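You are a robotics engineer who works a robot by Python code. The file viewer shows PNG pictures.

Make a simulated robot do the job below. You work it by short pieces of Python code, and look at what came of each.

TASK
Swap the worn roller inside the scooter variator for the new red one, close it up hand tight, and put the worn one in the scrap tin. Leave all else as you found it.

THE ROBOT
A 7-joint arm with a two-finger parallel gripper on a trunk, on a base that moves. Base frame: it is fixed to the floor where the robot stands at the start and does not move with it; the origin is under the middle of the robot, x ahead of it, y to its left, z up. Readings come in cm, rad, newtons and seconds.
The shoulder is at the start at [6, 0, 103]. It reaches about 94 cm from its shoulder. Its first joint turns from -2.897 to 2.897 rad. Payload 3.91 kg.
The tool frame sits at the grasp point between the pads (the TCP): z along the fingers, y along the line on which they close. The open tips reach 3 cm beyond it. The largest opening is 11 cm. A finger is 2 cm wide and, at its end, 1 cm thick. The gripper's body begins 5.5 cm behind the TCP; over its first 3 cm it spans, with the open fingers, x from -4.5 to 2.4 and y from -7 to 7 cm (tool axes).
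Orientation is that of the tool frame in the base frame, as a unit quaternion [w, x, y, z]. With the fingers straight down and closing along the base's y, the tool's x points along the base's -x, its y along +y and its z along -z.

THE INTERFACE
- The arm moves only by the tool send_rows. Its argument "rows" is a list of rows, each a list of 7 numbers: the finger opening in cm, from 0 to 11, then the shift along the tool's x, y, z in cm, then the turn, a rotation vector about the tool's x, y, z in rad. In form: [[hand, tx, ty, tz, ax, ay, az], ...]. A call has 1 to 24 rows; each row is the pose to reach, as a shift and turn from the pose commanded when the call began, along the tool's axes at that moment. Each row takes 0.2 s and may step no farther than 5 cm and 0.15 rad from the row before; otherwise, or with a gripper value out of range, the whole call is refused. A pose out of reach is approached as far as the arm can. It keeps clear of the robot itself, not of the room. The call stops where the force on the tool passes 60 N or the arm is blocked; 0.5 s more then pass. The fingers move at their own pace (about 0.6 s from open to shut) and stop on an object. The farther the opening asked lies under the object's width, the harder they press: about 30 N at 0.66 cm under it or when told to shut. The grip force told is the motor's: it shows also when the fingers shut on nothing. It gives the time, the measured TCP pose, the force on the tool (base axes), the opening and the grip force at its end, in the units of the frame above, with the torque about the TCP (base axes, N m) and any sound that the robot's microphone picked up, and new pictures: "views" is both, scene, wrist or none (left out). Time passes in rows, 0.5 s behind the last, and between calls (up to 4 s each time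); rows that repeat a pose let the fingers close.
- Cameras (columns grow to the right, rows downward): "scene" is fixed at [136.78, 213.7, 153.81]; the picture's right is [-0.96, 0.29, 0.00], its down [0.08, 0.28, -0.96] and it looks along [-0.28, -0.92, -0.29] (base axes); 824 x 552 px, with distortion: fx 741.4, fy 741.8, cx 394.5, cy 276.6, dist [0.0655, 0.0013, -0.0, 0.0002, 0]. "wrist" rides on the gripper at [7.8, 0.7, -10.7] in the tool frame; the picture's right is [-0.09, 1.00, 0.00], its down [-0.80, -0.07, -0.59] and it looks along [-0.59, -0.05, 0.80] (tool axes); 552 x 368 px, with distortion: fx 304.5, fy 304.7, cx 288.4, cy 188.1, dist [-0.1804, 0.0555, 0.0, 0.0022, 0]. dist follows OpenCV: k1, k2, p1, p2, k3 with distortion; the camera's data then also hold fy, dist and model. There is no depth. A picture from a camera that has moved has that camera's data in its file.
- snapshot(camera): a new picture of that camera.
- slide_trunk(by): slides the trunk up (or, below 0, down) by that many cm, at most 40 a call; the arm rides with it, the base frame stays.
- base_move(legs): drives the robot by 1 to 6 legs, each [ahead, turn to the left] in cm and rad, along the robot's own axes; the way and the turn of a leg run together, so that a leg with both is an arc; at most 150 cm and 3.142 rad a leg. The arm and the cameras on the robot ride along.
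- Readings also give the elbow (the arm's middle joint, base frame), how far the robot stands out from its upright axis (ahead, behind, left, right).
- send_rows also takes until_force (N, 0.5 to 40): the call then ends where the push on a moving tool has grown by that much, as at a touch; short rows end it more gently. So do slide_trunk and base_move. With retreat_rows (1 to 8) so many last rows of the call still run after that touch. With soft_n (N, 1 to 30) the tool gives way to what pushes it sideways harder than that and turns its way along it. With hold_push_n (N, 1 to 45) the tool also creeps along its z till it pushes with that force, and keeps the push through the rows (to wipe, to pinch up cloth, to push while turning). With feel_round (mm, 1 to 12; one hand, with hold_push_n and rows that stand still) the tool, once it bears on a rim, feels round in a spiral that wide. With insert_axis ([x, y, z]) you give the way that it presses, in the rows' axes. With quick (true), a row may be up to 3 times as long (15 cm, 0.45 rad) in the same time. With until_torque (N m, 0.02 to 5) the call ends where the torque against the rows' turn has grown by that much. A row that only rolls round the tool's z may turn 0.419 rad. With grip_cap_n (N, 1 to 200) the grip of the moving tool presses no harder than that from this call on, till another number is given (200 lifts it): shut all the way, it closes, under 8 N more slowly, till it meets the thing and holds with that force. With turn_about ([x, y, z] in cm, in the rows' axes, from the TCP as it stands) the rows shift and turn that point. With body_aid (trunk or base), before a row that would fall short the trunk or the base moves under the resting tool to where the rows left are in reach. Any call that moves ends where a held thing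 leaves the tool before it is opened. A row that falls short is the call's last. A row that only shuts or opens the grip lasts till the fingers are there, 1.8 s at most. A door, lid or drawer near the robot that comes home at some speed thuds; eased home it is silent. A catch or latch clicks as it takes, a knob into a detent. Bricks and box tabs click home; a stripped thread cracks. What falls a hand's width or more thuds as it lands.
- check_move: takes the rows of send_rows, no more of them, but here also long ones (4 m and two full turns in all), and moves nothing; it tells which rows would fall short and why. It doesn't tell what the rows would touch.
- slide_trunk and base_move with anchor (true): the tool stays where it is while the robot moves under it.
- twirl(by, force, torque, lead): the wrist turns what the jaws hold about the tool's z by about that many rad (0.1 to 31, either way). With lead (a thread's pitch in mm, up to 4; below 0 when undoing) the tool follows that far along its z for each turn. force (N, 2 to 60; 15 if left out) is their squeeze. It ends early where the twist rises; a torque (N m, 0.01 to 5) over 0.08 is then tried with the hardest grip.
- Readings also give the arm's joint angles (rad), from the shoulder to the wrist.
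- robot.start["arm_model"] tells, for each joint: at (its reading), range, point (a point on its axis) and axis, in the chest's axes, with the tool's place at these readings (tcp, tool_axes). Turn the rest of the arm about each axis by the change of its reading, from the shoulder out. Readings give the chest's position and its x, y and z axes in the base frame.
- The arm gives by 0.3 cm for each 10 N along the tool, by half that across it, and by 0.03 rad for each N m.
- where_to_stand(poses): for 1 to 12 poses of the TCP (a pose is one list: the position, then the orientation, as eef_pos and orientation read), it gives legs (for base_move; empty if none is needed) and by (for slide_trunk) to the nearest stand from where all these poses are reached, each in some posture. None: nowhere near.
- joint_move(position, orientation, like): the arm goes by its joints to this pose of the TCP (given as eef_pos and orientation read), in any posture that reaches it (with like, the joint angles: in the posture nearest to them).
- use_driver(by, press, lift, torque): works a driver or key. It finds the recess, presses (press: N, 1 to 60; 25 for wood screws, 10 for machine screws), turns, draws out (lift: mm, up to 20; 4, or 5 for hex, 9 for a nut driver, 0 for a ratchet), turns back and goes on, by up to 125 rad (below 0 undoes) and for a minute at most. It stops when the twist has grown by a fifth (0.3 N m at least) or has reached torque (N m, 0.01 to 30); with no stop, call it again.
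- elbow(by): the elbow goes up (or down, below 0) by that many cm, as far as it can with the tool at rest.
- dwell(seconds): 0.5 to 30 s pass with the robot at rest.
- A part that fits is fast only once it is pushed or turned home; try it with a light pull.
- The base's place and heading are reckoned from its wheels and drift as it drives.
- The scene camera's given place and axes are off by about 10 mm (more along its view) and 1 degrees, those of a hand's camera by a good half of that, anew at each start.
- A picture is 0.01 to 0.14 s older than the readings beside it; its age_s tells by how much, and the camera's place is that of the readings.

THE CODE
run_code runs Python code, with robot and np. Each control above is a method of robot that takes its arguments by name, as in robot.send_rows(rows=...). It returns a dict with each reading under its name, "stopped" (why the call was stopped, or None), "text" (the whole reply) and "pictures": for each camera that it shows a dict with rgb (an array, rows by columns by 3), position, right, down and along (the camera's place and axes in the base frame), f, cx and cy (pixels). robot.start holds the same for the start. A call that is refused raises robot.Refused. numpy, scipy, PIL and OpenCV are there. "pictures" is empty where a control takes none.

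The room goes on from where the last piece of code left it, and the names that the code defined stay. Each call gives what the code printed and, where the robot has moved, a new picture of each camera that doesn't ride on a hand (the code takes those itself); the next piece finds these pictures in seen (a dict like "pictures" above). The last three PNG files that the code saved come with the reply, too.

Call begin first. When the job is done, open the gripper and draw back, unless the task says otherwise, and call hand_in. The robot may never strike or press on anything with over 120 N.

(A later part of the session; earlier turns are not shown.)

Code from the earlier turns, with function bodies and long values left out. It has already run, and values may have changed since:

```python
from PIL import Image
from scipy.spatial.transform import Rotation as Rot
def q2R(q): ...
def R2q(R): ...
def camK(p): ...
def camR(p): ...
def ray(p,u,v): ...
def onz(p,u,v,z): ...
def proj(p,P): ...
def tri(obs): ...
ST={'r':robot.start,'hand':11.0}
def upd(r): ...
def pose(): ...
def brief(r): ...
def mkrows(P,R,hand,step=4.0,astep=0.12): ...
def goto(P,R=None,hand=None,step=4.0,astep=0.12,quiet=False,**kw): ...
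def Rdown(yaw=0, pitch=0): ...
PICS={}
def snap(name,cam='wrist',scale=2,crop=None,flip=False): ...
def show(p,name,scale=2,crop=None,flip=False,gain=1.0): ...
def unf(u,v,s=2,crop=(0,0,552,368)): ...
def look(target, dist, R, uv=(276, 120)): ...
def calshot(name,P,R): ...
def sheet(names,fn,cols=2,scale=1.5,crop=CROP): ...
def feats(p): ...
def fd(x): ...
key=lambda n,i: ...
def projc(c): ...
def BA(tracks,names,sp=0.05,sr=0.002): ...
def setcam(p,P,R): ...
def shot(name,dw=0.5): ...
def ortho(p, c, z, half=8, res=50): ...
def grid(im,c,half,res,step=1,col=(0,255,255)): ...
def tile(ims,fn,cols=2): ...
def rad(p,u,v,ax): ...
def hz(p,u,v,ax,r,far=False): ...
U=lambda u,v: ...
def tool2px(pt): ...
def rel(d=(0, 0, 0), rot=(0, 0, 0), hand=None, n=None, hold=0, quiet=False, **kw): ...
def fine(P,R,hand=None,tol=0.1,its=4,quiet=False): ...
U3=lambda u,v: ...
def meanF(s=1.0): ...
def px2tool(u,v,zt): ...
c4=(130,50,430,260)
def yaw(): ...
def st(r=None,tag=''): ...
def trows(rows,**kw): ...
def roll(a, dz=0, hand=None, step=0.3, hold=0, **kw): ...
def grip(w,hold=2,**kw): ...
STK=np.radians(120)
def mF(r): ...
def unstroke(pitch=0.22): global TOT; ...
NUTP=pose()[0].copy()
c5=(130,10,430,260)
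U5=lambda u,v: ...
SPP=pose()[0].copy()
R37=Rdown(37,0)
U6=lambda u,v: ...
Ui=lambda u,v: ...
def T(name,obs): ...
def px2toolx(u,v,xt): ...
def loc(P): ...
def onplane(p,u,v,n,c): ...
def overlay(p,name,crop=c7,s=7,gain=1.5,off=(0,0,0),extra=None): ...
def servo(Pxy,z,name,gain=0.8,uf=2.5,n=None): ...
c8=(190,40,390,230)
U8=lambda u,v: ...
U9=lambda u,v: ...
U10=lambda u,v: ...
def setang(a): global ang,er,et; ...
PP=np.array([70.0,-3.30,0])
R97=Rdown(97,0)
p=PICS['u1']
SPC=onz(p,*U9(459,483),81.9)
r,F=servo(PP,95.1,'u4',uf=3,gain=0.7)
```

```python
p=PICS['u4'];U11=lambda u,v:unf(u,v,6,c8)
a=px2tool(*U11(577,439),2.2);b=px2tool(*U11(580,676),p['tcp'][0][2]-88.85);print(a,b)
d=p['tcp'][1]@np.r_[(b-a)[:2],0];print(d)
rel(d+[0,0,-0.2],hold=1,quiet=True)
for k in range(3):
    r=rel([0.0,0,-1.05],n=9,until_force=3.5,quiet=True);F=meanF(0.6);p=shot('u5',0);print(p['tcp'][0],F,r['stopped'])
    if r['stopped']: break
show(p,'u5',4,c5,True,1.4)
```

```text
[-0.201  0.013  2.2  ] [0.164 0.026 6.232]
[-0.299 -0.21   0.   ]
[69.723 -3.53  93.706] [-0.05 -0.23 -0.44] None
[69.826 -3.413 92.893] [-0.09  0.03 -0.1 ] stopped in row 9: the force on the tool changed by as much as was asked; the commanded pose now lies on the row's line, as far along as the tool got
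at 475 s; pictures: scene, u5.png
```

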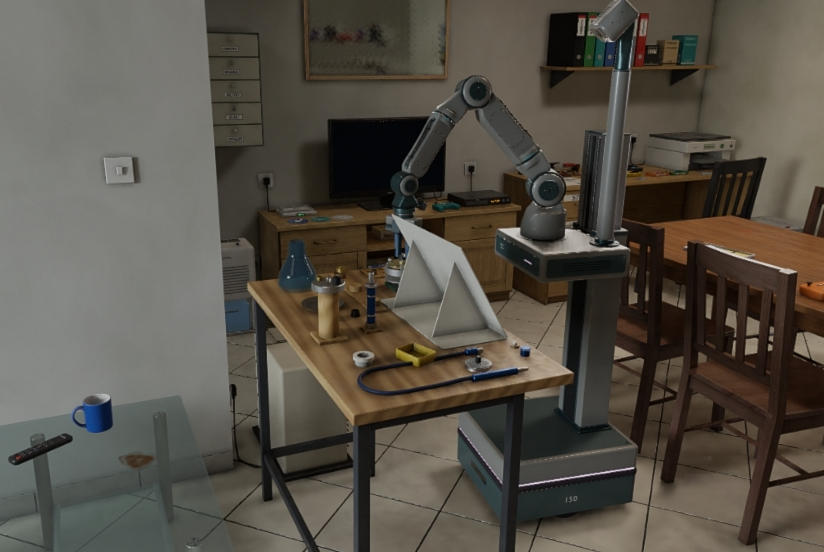

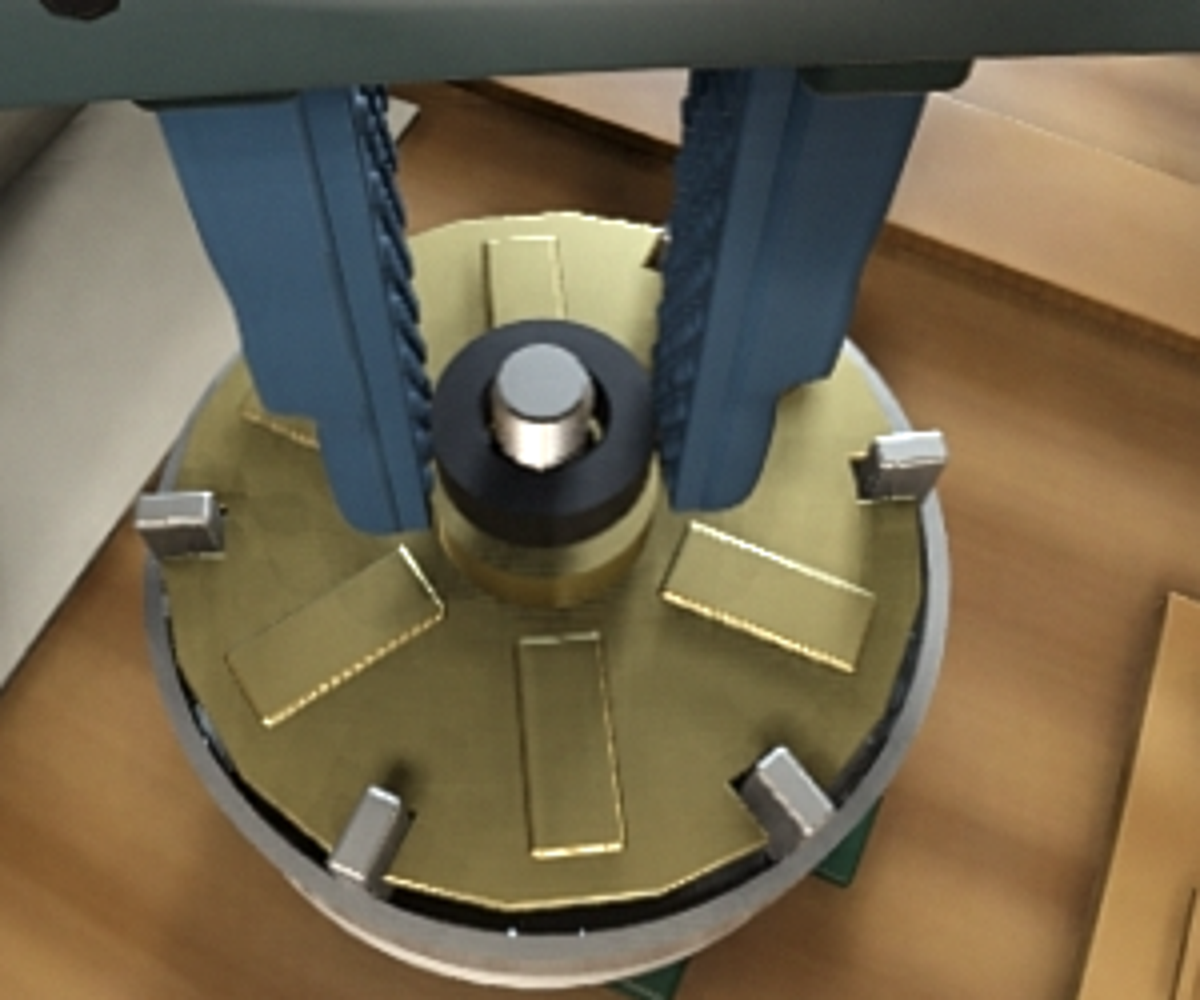

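```python
r=rel([0,0,-0.15],n=3,quiet=True);F=meanF(0.8);p=shot('u6',0);print(p['tcp'][0],F,ST['r']['wrist_torque'])
r=rel([0,0,-0.1],n=2,quiet=True);F=meanF(0.8);p=shot('u6',0);print(p['tcp'][0],F,ST['r']['wrist_torque'])
show(p,'u6',6,c8,True,1.5)
```

```text
[69.762 -3.459 92.888] [-0.36  1.02  0.16] [0.03, 0.0, 0.0]
[69.678 -3.528 92.746] [2.01 1.8  0.08] [0.05, -0.05, 0.03]
at 478 s; pictures: scene, u6.png
```

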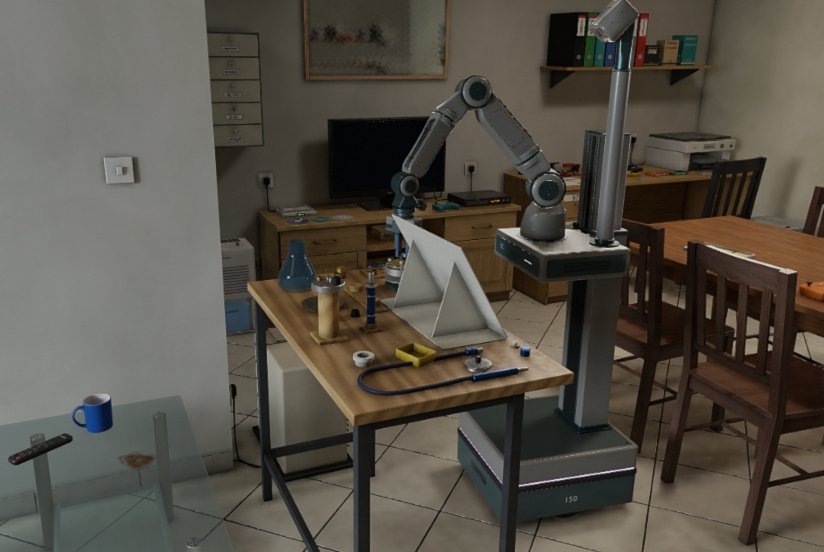

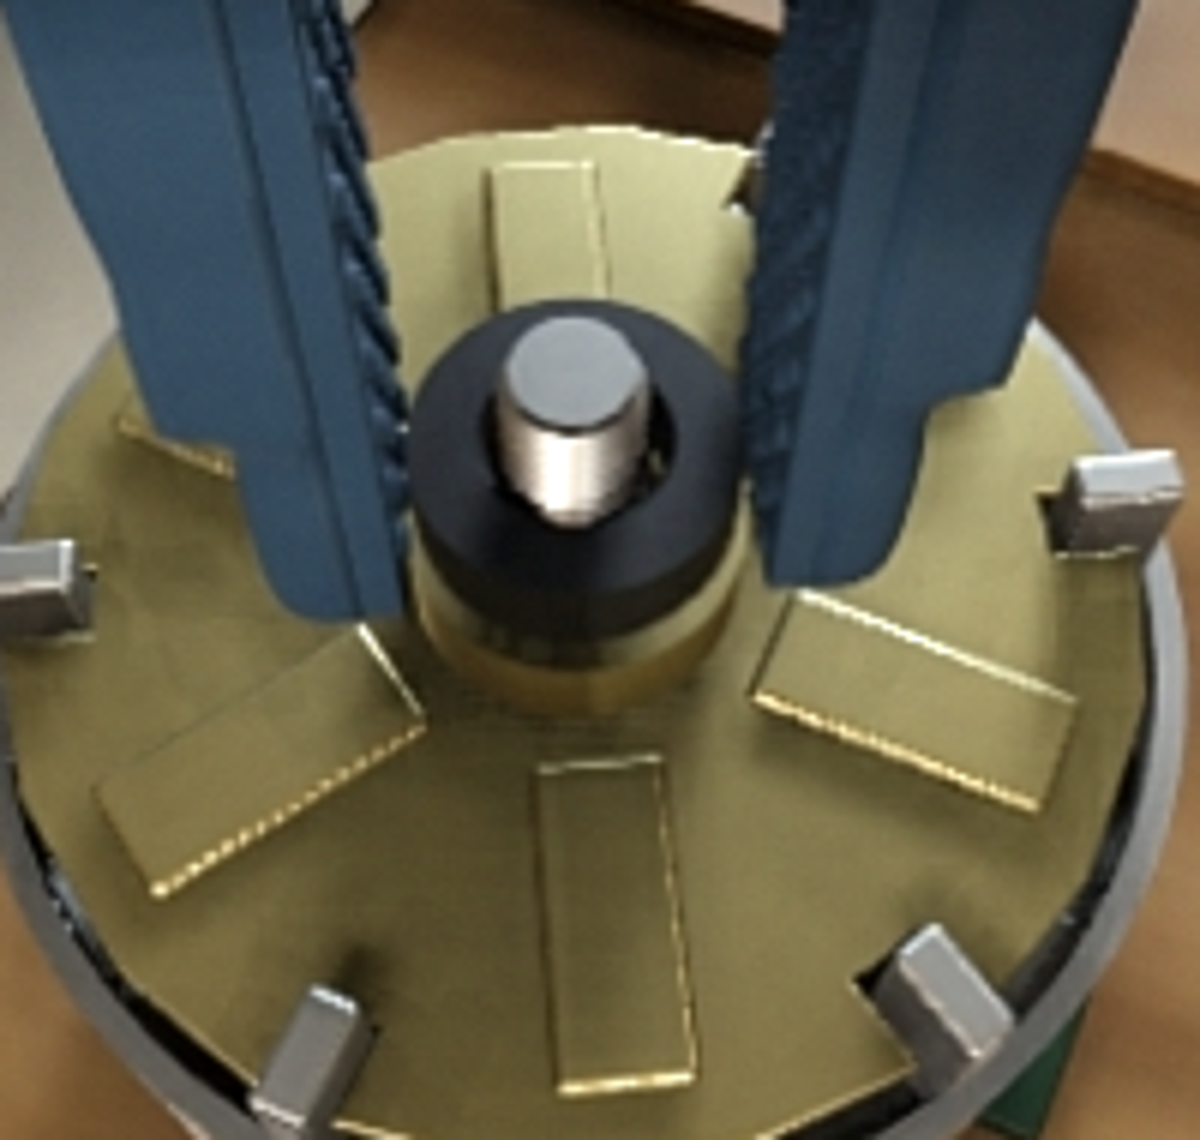

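```python
rel([0.08,0.07,0],hold=1,quiet=True);print(meanF(0.6))
r=rel([0,0,-1.0],n=12,until_force=4.5,quiet=True);F=meanF(0.6);p=shot('u7',0);print(p['tcp'][0],F,r['stopped'])
show(p,'u7',4,c5,True,1.4)
```

```text
[-1.5  -0.31 -0.45]
[69.758 -3.372 92.263] [-0.41 -0.66  0.43] stopped in row 8: the force on the tool changed by as much as was asked; the commanded pose now lies on the row's line, as far along as the tool got
at 482 s; pictures: scene, u7.png
```

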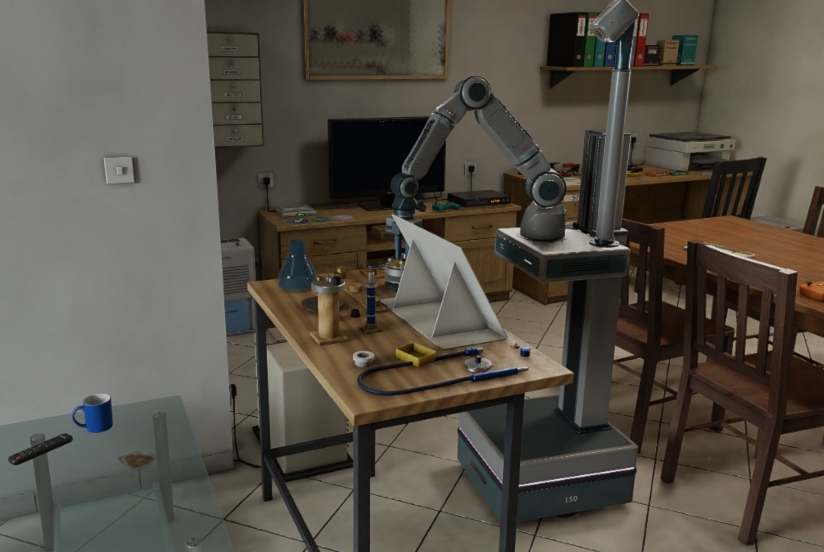

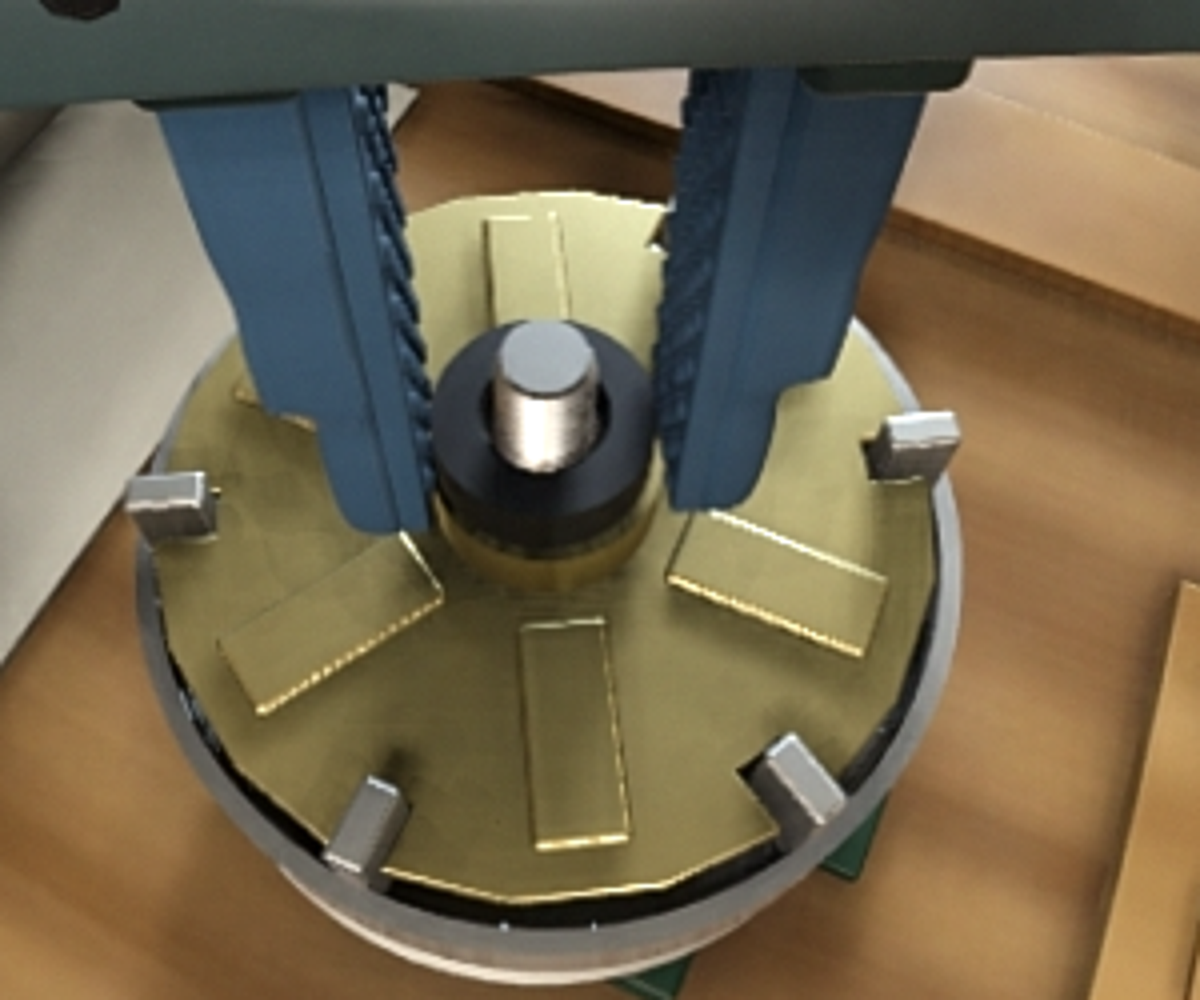

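```python
grip(4.0,3);r=rel([0,0,4.5],n=8,until_force=5,quiet=True);st();shot('u8')
R30=Rdown(30,0)
goto([82,-13,97],R30,hand=5.0,quiet=True);goto([87.4,-15.85,90],R30,quiet=True)
NC=PICS['r2']['tcp'][0].copy();print(NC,NUTP)
r,F=servo(NC,87.6,'m1',uf=3,n=6);r,F=servo(NC,86.6,'m1',uf=3,gain=0.7)
r=rel([0,0,85.9-PICS['m1']['tcp'][0][2]],n=6,until_force=3,quiet=True);p=shot('m2');print(p['tcp'][0],r['stopped'])
tile([np.array(Image.fromarray(PICS[n]['rgb']).crop((170,40,390,230)).resize((880,760),Image.BICUBIC).rotate(180)) for n in ('r2','m2')],'r.png')
```

```text
pos [69.92, -3.3, 96.87] yaw 37.2 F [0.9, 0.8, -0.2] T [0.01, 0.0, 0.02] w 4.03 gf 0.1  
[ 87.331 -15.828  85.999] [ 87.41 -15.89  86.  ]
m1 [14.68 15.54 87.77] [ 87.43 -15.68  87.77] yaw 29.5 [-0.01 -0.25  0.15] None
m1 [14.7  15.51 86.71] [ 87.4  -15.71  86.71] yaw 29.7 [-0.35  0.17  0.08] None
[ 87.387 -15.808  85.868] None
at 496 s; pictures: scene, r.png
```

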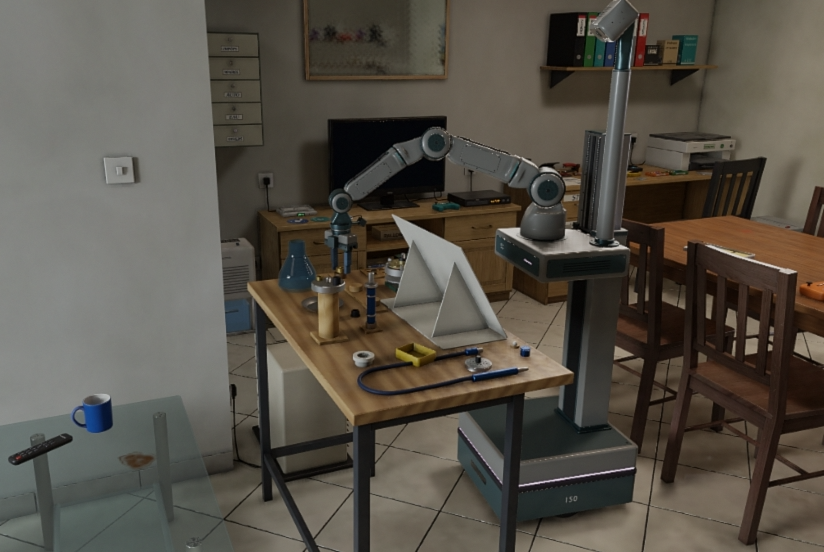

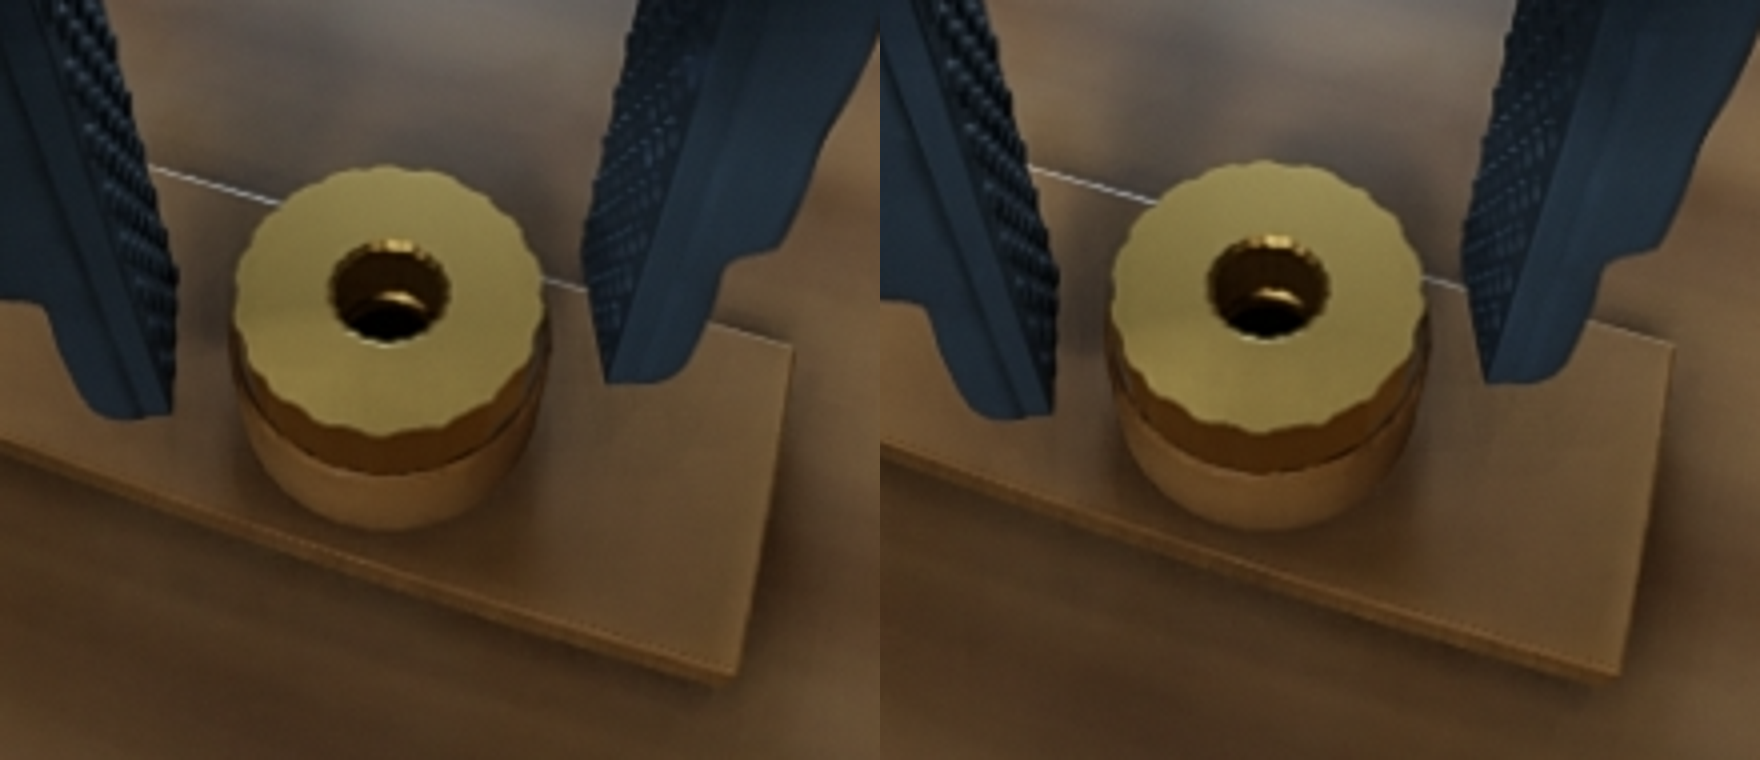

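```python
grip(0,3,grip_cap_n=20);print(meanF(0.6));st();shot('m3',0)
rel([0,0,3],n=6,quiet=True);goto([85,-14,97.5],Rdown(50,0),step=2.5,quiet=True)
R120=Rdown(120,0)
goto([74,-7,98],R120,step=2,quiet=True);goto(PP+[0,0,97.5],R120,step=1.5,quiet=True)
r,F=servo(PP,96.4,'m4',uf=3,n=5);r,F=servo(PP,95.5,'m4',uf=3,gain=0.7)
print(Rot.from_matrix(PICS['m4']['tcp'][1]@R120.T).as_rotvec())
overlay(PICS['m4'],'m4',crop=(190,40,390,230),s=6,gain=1.8)
```

```text
[0.12 0.07 0.35]
 pos [87.46, -15.82, 85.83] yaw 29.7 F [0.1, -0.3, 0.9] T [-0.01, -0.02, -0.03] w 3.46 gf 17.8  
m4 [ 0.04  0.16 96.27] [70.17 -3.33 96.27] yaw 119.7 [ 0.1  -0.15 -0.65] None
m4 [-0.06 -0.12 95.47] [69.87 -3.27 95.47] yaw 119.7 [-0.11 -0.01 -1.06] None
[ 0.007  0.003 -0.005]
at 510 s; pictures: scene, m4.png
```

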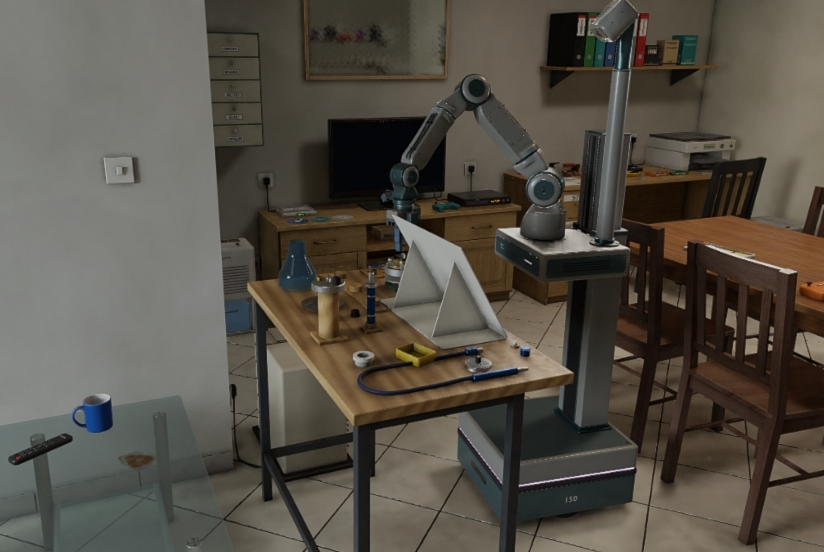

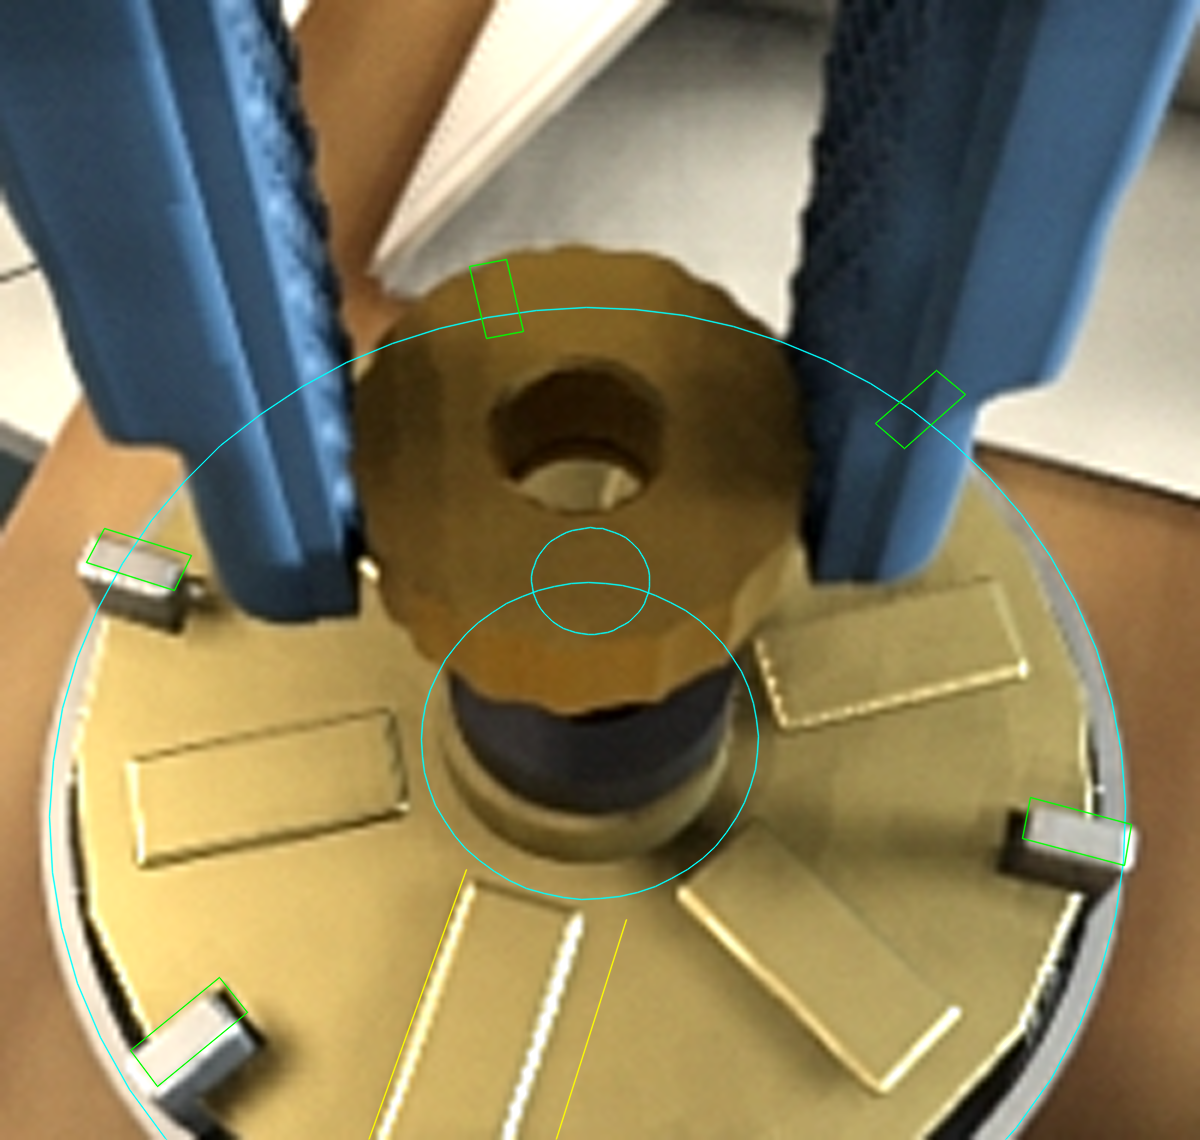

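```python
p=PICS['m4'];zz=p['tcp'][0][2]
a=px2tool(*U11(578,434),1.72);b=(px2tool(*U11(133,566),zz-88.65)+px2tool(*U11(1078,840),zz-88.65))/2;print(a,b)
print('spacer',px2tool(*U11(448,680),zz-89.85),px2tool(*U11(735,670),zz-89.85))
d=p['tcp'][1]@np.r_[(b-a)[:2],0];print(d)
rel(d*0.9+[0,0,-0.3],rot=[-0.004,-0.002,0],hold=1,quiet=True);p=shot('m5');print(p['tcp'][0])
r=rel([0,0,-1.6],n=16,until_force=4,quiet=True);F=meanF(0.6);p=shot('m6',0);print(p['tcp'][0],F,r['stopped'],ST['r']['wrist_torque'])
tile([np.array(Image.fromarray(np.clip(PICS[n]['rgb']*1.6,0,255).astype(np.uint8)).crop((170,40,390,230)).resize((880,760),Image.BICUBIC).rotate(180)) for n in ('n8','m6')],'r.png')
```

```text
[0.035 0.019 1.72 ] [ 0.225 -0.044  6.817]
spacer [0.375 1.303 5.617] [ 0.48  -1.444  5.617]
[ 0.15  -0.134 -0.001]
[70.032 -3.456 95.228]
[70.21  -3.239 94.442] [ 0.45 -0.46  0.35] stopped in row 11: the force on the tool changed by as much as was asked; the commanded pose now lies on the row's line, as far along as the tool got [0.0, -0.02, -0.03]
at 514 s; pictures: scene, r.png
```

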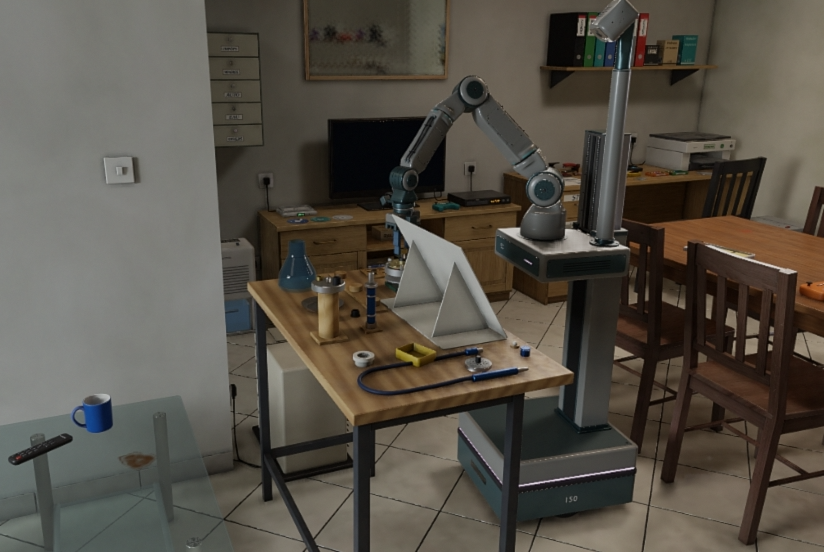

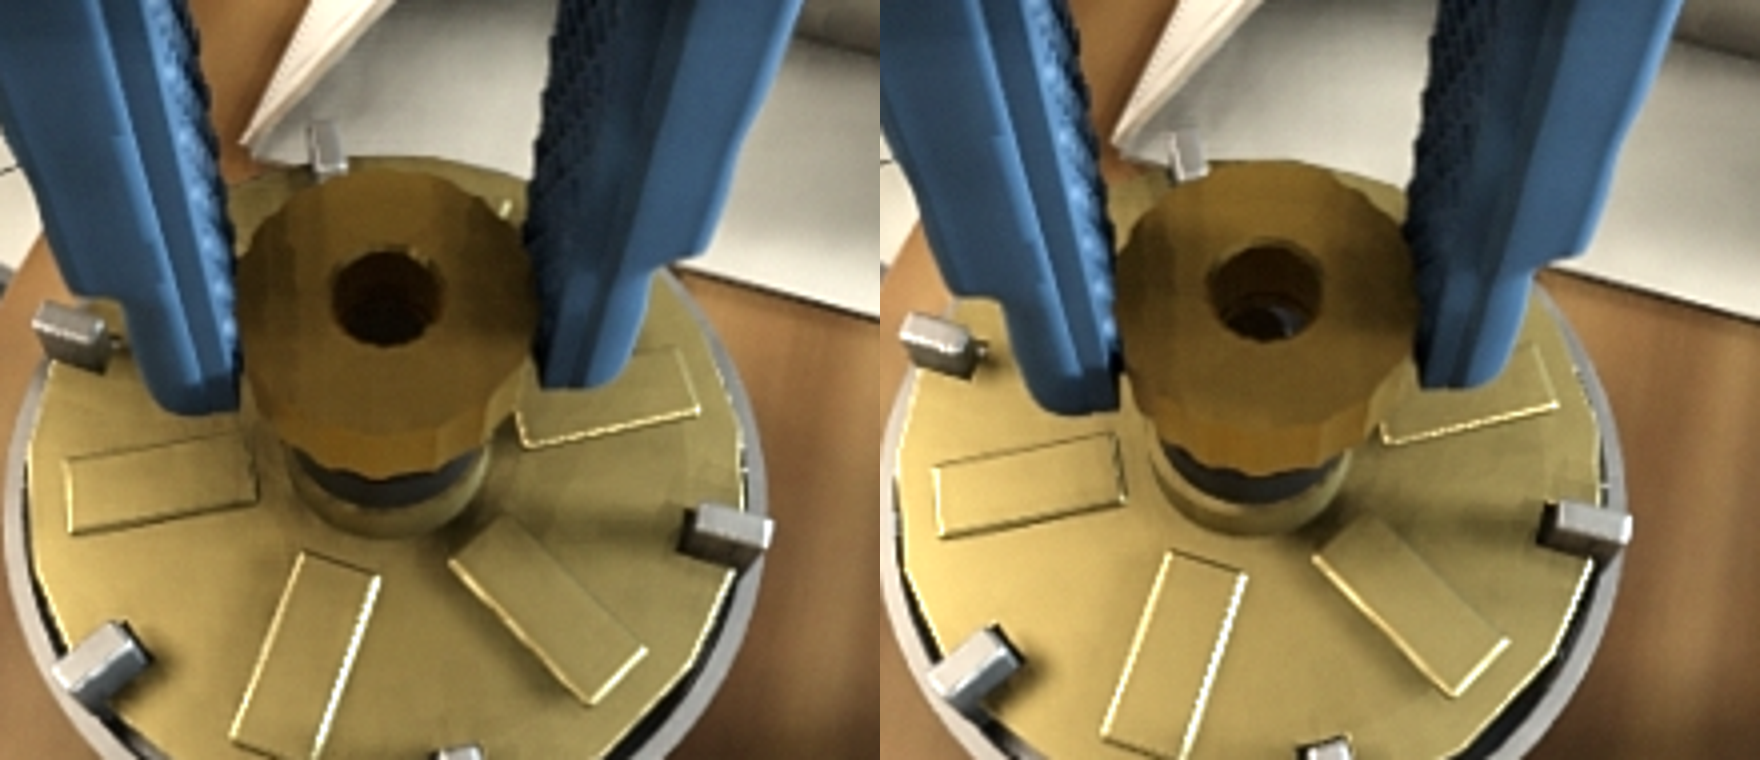

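```python
rel([-0.05,0,0.2],quiet=True);rel([-0.14,-0.02,0],hold=1,quiet=True);p=shot('m7');print(p['tcp'][0])
r=rel([0,0,-1.1],n=12,until_force=4.5,quiet=True);F=meanF(0.6);p=shot('m8',0);print(p['tcp'][0],F,r['stopped'],ST['r']['wrist_torque'])
tile([np.array(Image.fromarray(np.clip(PICS[n]['rgb']*1.6,0,255).astype(np.uint8)).crop((170,40,390,230)).resize((880,760),Image.BICUBIC).rotate(180)) for n in ('n8','m8')],'r.png')
```

```text
[70.09  -3.421 94.602]
[69.948 -3.332 94.061] [-0.85  4.27 -1.43] stopped in row 8: the force on the tool changed by as much as was asked; the commanded pose now lies on the row's line, as far along as the tool got [0.16, 0.01, -0.02]
at 519 s; pictures: scene, r.png
```

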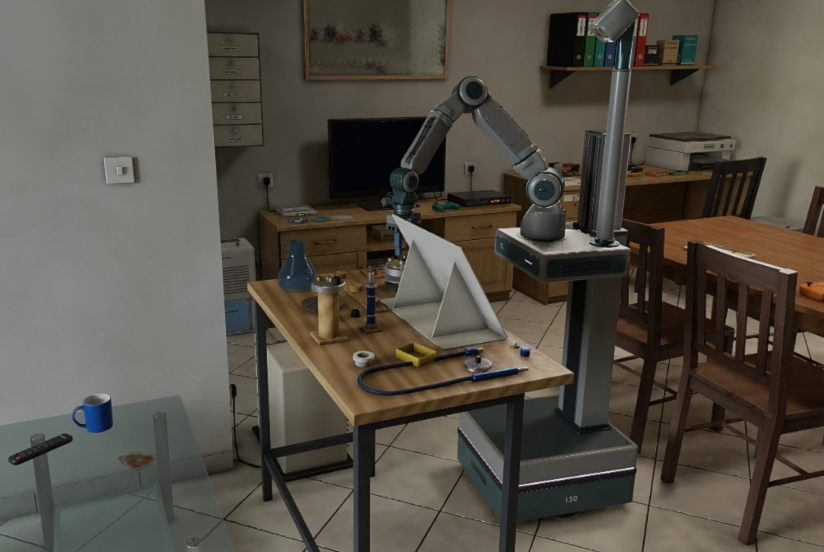

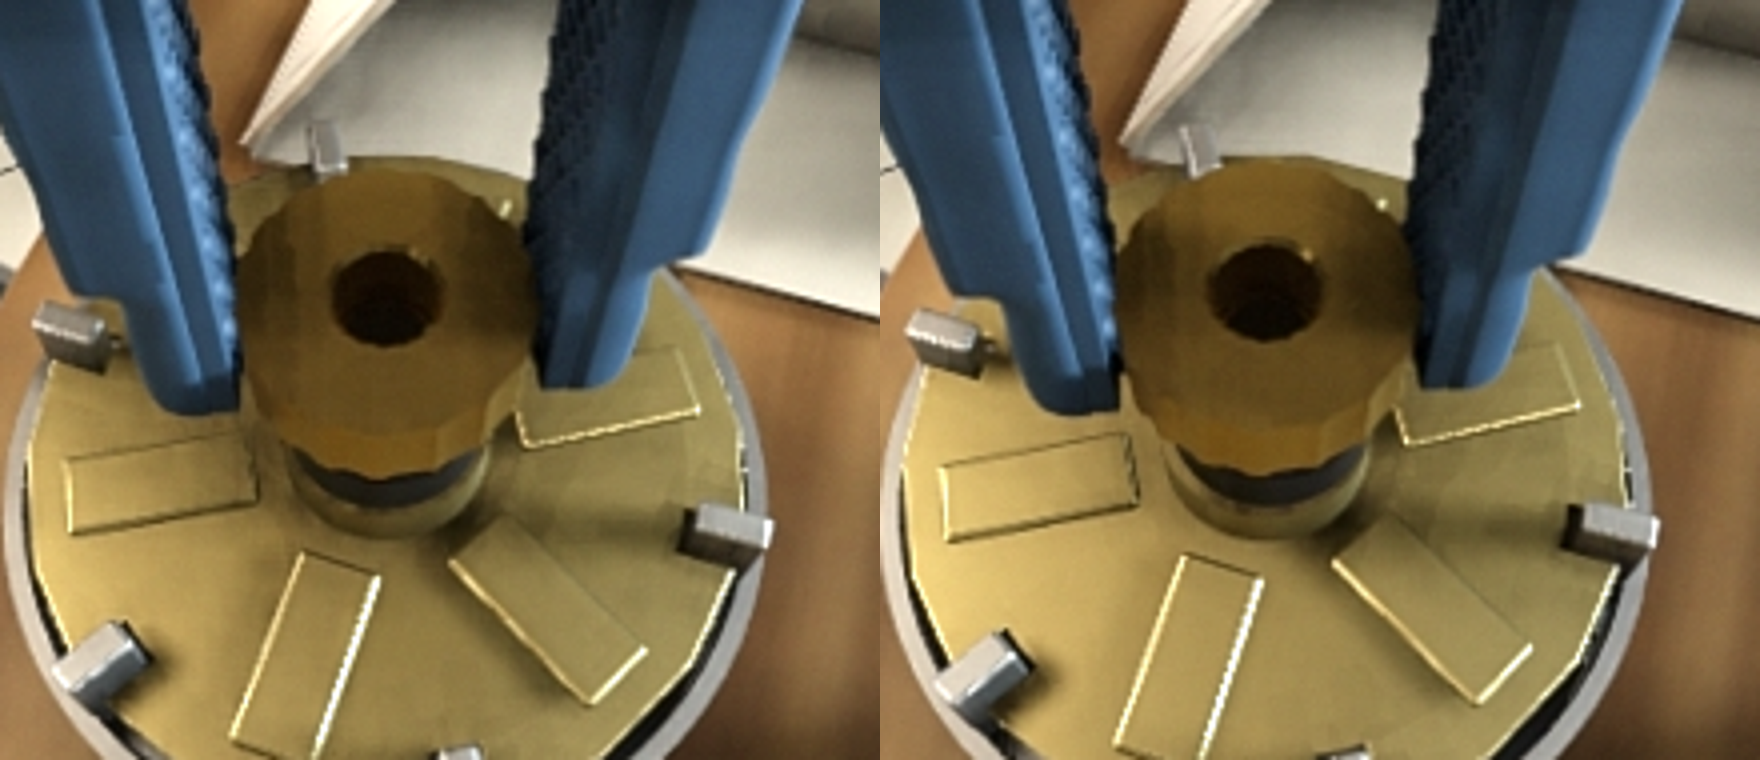

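```python
def nullxy(tol=1.2,its=4,k=0.022):
    for i in range(its):
        F=meanF(0.6)
        if np.hypot(F[0],F[1])<tol: break
        rel([F[0]*k,F[1]*k,0],hold=1,quiet=True)
    return F
print(nullxy());st()
for i in range(5):
    rel([0,0,-0.08],hold=1,quiet=True);F=meanF(0.6);st(tag=str(F))
    if F[2]>3: break
print(nullxy());st()
```

```text
[ 0.17 -0.13 -1.2 ]
 pos [69.99, -3.21, 94.07] yaw 119.7 F [-0.1, 0.1, -1.1] T [-0.01, -0.07, 0.0] w 3.46 gf 18.5  
[ 1.72 -0.33 -2.13] pos [69.75, -3.12, 93.92] yaw 119.7 F [2.6, -0.1, -2.9] T [0.03, -0.05, 0.03] w 3.46 gf 17.6  
[ 1.52 -0.01 -2.  ] pos [69.75, -3.12, 93.92] yaw 119.7 F [1.9, -0.1, -1.5] T [0.02, -0.07, -0.01] w 3.46 gf 17.8  
[0.47 0.14 0.76] pos [69.75, -3.12, 93.92] yaw 119.7 F [-0.6, -0.4, 0.2] T [0.06, -0.04, -0.01] w 3.46 gf 17.8  
[-0.41 -0.28  3.03] pos [69.75, -3.12, 93.92] yaw 119.7 F [0.0, -1.1, 2.9] T [0.02, 0.0, 0.0] w 3.46 gf 17.7  
[-0.33 -0.08  2.53]
 pos [69.75, -3.12, 93.92] yaw 119.7 F [-0.7, -1.1, 3.2] T [0.02, 0.0, 0.0] w 3.46 gf 18.0
at 527 s; pictures: scene
```

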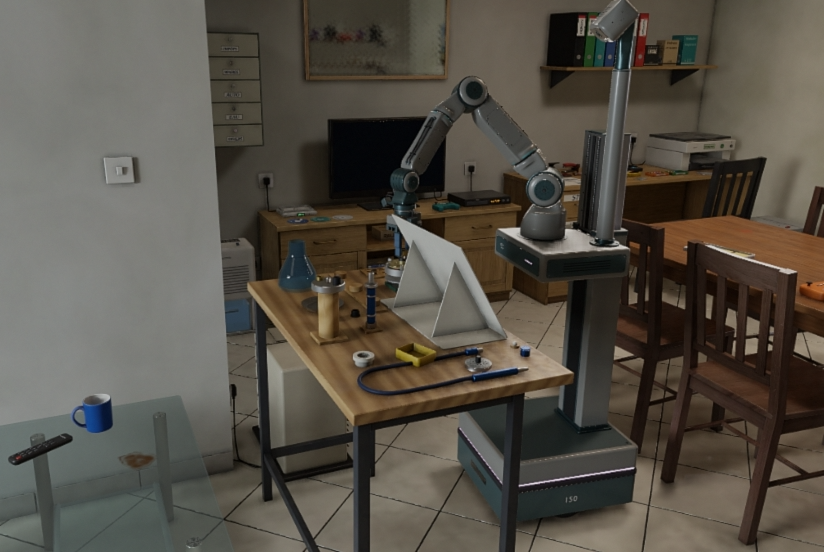

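```python
IN=0
for i in range(4):
    r=roll(-STK/4,dz=-0.175/12,step=0.13,hold=3,until_torque=0.2);IN+=30;st(tag=str(mF(r)))
    if r['stopped']:break
r=trows([[0,0,0,-0.35,0,0,0]]*5);print('pull',mF(r));st()
r=trows([[0,0,0,0.3,0,0,0]]*4);print(mF(r));st()
```

```text
[3.36 1.37 2.43] pos [69.96, -3.14, 94.0] yaw 89.6 F [2.5, 1.7, 3.3] T [-0.02, 0.04, 0.05] w 3.46 gf 17.8  
[5.21 0.78 5.38] pos [69.96, -3.17, 93.9] yaw 59.8 F [5.4, 0.6, 5.2] T [0.03, 0.1, 0.08] w 3.46 gf 18.1  
[7.53 1.26 1.65] pos [70.01, -3.18, 93.88] yaw 29.5 F [7.2, 1.4, 1.3] T [-0.11, -0.11, 0.05] w 3.46 gf 17.9  
[5.92 0.19 4.45] pos [70.14, -3.26, 93.87] yaw -0.3 F [5.9, 0.5, 3.5] T [-0.09, -0.13, 0.02] w 3.46 gf 18.0  
pull [ 5.93 -2.82 -5.04]
 pos [70.15, -3.26, 93.88] yaw -0.5 F [6.6, -1.8, -5.9] T [-0.1, -0.19, 0.03] w 3.46 gf 18.0  
[ 5.73 -1.7  -0.36]
 pos [70.15, -3.26, 93.88] yaw -0.3 F [6.2, -1.9, 0.0] T [-0.06, -0.18, 0.04] w 3.46 gf 17.4
at 535 s; pictures: scene
```

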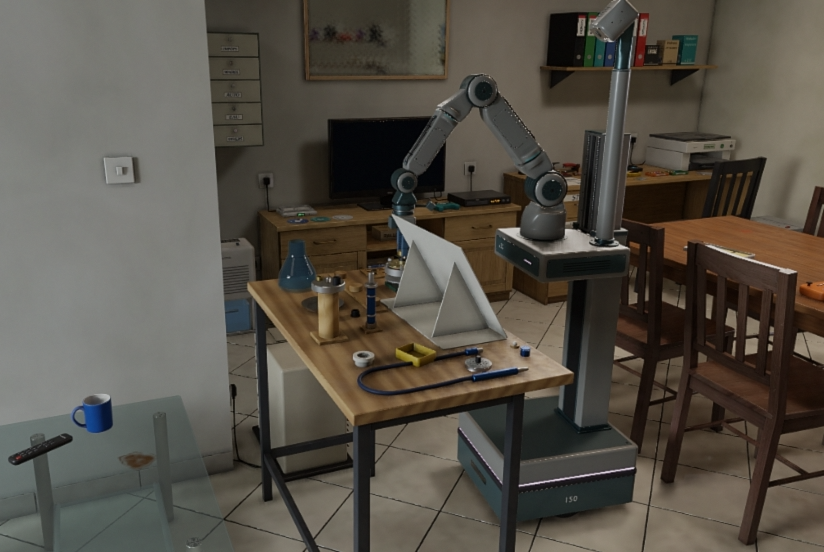

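```python
print(nullxy());st()
r=trows([[0,0,0,-0.3,0,0,0]]*5);print('pull',mF(r));st()
r=trows([[0,0,0,0.3,0,0,0]]*4);print(mF(r));st()
p=shot('m9');show(p,'m9',4,c4,True,1.3);print(p['tcp'][0])
```

```text
[-0.28  0.49  2.97]
 pos [70.16, -3.26, 93.87] yaw -0.5 F [-0.2, 0.3, 2.5] T [-0.06, -0.14, -0.04] w 3.46 gf 18.2  
pull [-1.32 -1.5  -5.06]
 pos [70.16, -3.26, 93.88] yaw -0.2 F [-1.0, -1.4, -5.8] T [-0.04, -0.07, 0.0] w 3.46 gf 18.0  
[ 1.42 -2.04  2.06]
 pos [70.16, -3.26, 93.87] yaw -0.2 F [1.8, -2.3, 2.4] T [-0.07, -0.03, 0.01] w 3.46 gf 18.1  
[70.124 -3.294 93.868]
at 542 s; pictures: scene, m9.png
```

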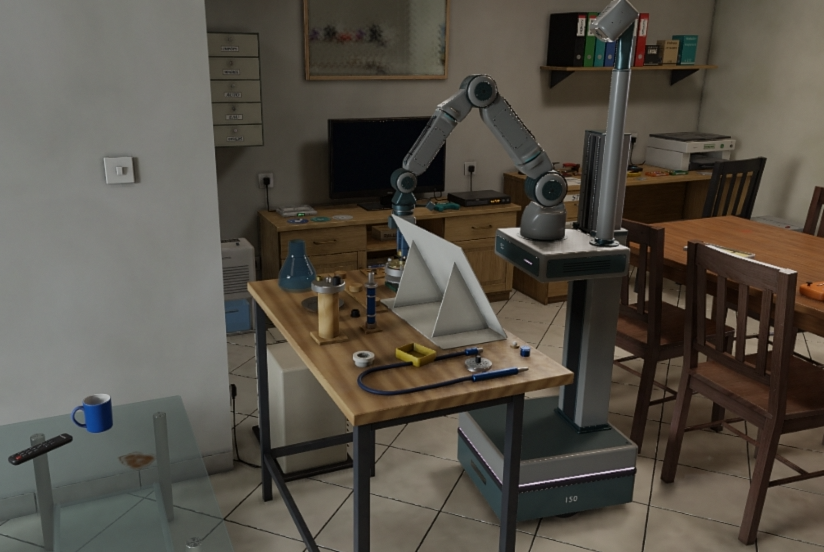

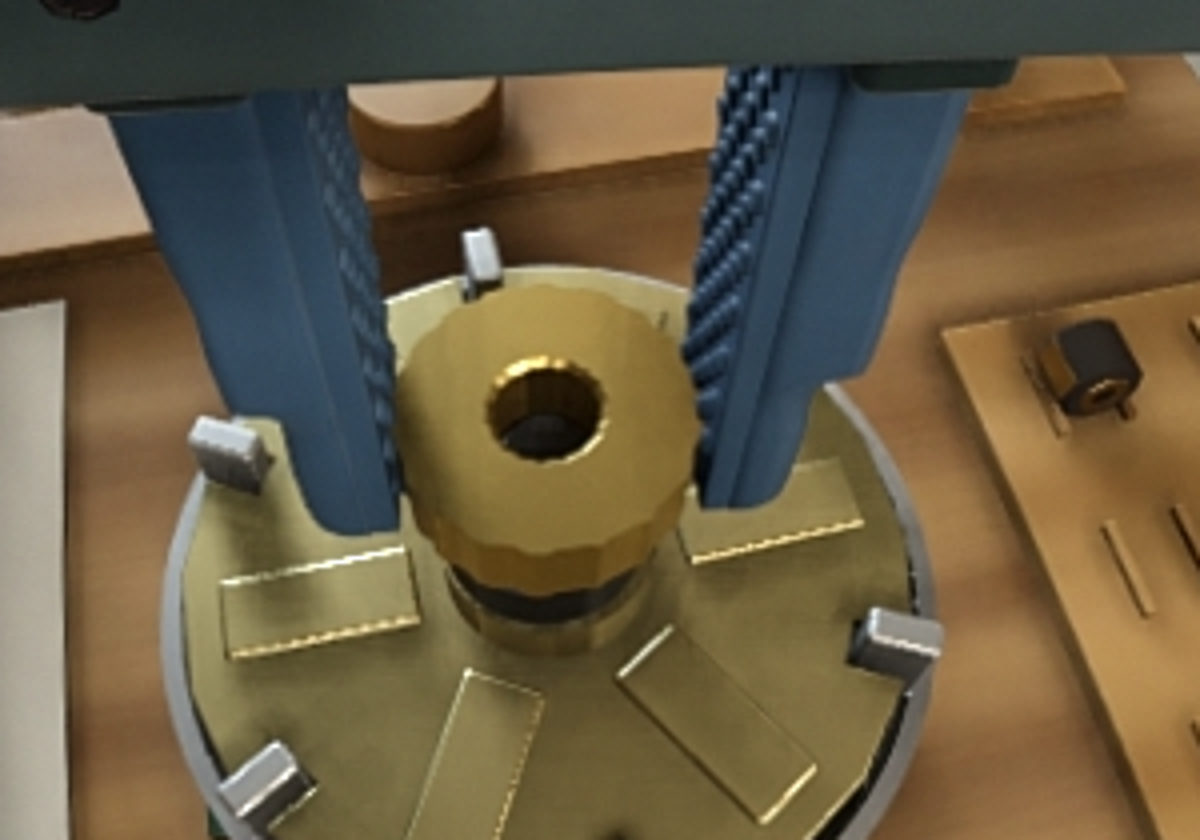

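```python
def instroke(first=False):
    global IN
    grip(4.5,2)
    if first: rel([-0.1,-0.02,0.05],quiet=True)
    y0=yaw();roll(np.radians(120-y0),step=0.35,hold=1)
    r=grip(0,3,grip_cap_n=25);F=meanF(0.5)
    if np.hypot(F[0],F[1])>3: rel([F[0]*0.018,F[1]*0.018,0],quiet=True)
    y0=yaw()
    r=roll(-STK,dz=-0.175/3,step=0.13,hold=3,until_torque=0.15);IN+=y0-yaw()
    st(tag='%d %s %s'%(IN,F,mF(r)))
    return r
for i in range(8):
    r=instroke(i==0)
    if r['stopped']: break
p=shot('m10');show(p,'m10',4,c4,True,1.3);print(p['tcp'][0])
```

```text
240 [-0.25  0.27  0.3 ] [ 2.51 -2.99 -0.27] pos [70.03, -3.28, 93.7] yaw -0.2 F [2.5, -3.4, -0.2] T [0.01, 0.0, 0.02] w 3.45 gf 24.1  
360 [-0.49 -0.04  0.51] [ 1.98 -1.97 -0.44] pos [70.03, -3.31, 93.71] yaw -0.0 F [1.8, -2.0, -0.1] T [-0.03, -0.03, 0.06] w 3.47 gf 24.0  
481 [-0.33  0.08  0.04] [-1.38 -1.56 -0.01] pos [69.99, -3.21, 93.66] yaw -0.1 F [-0.9, -2.9, 0.1] T [-0.03, 0.02, 0.02] w 3.44 gf 23.6  
601 [-0.11 -0.37  0.33] [-1.49 -2.26  2.71] pos [70.01, -3.24, 93.59] yaw -0.1 F [-0.7, -2.0, 3.4] T [0.02, 0.02, 0.07] w 3.45 gf 23.8  
721 [-1.52 -2.39  0.04] [ 0.92 -0.47  0.13] pos [70.03, -3.29, 93.53] yaw -0.1 F [0.3, -0.1, -0.1] T [0.01, 0.0, -0.02] w 3.43 gf 23.4  
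841 [-2.84  0.67  0.05] [ 2.16 -2.14  0.21] pos [69.95, -3.26, 93.41] yaw -0.2 F [2.7, -1.3, 0.4] T [0.04, 0.01, 0.04] w 3.42 gf 24.0  
961 [ 0.37 -0.27  0.27] [-1.01 -0.12  0.1 ] pos [70.07, -3.35, 93.39] yaw 0.1 F [-0.1, -0.8, 0.1] T [-0.03, 0.0, -0.01] w 3.42 gf 24.5  
1081 [-0.79 -2.35  0.36] [-1.05 -2.3   2.78] pos [70.02, -3.22, 93.4] yaw -0.2 F [-0.7, -3.5, 1.7] T [0.07, 0.03, 0.01] w 3.45 gf 23.4  
[70.041 -3.254 93.361]
at 609 s; pictures: scene, m10.png
```

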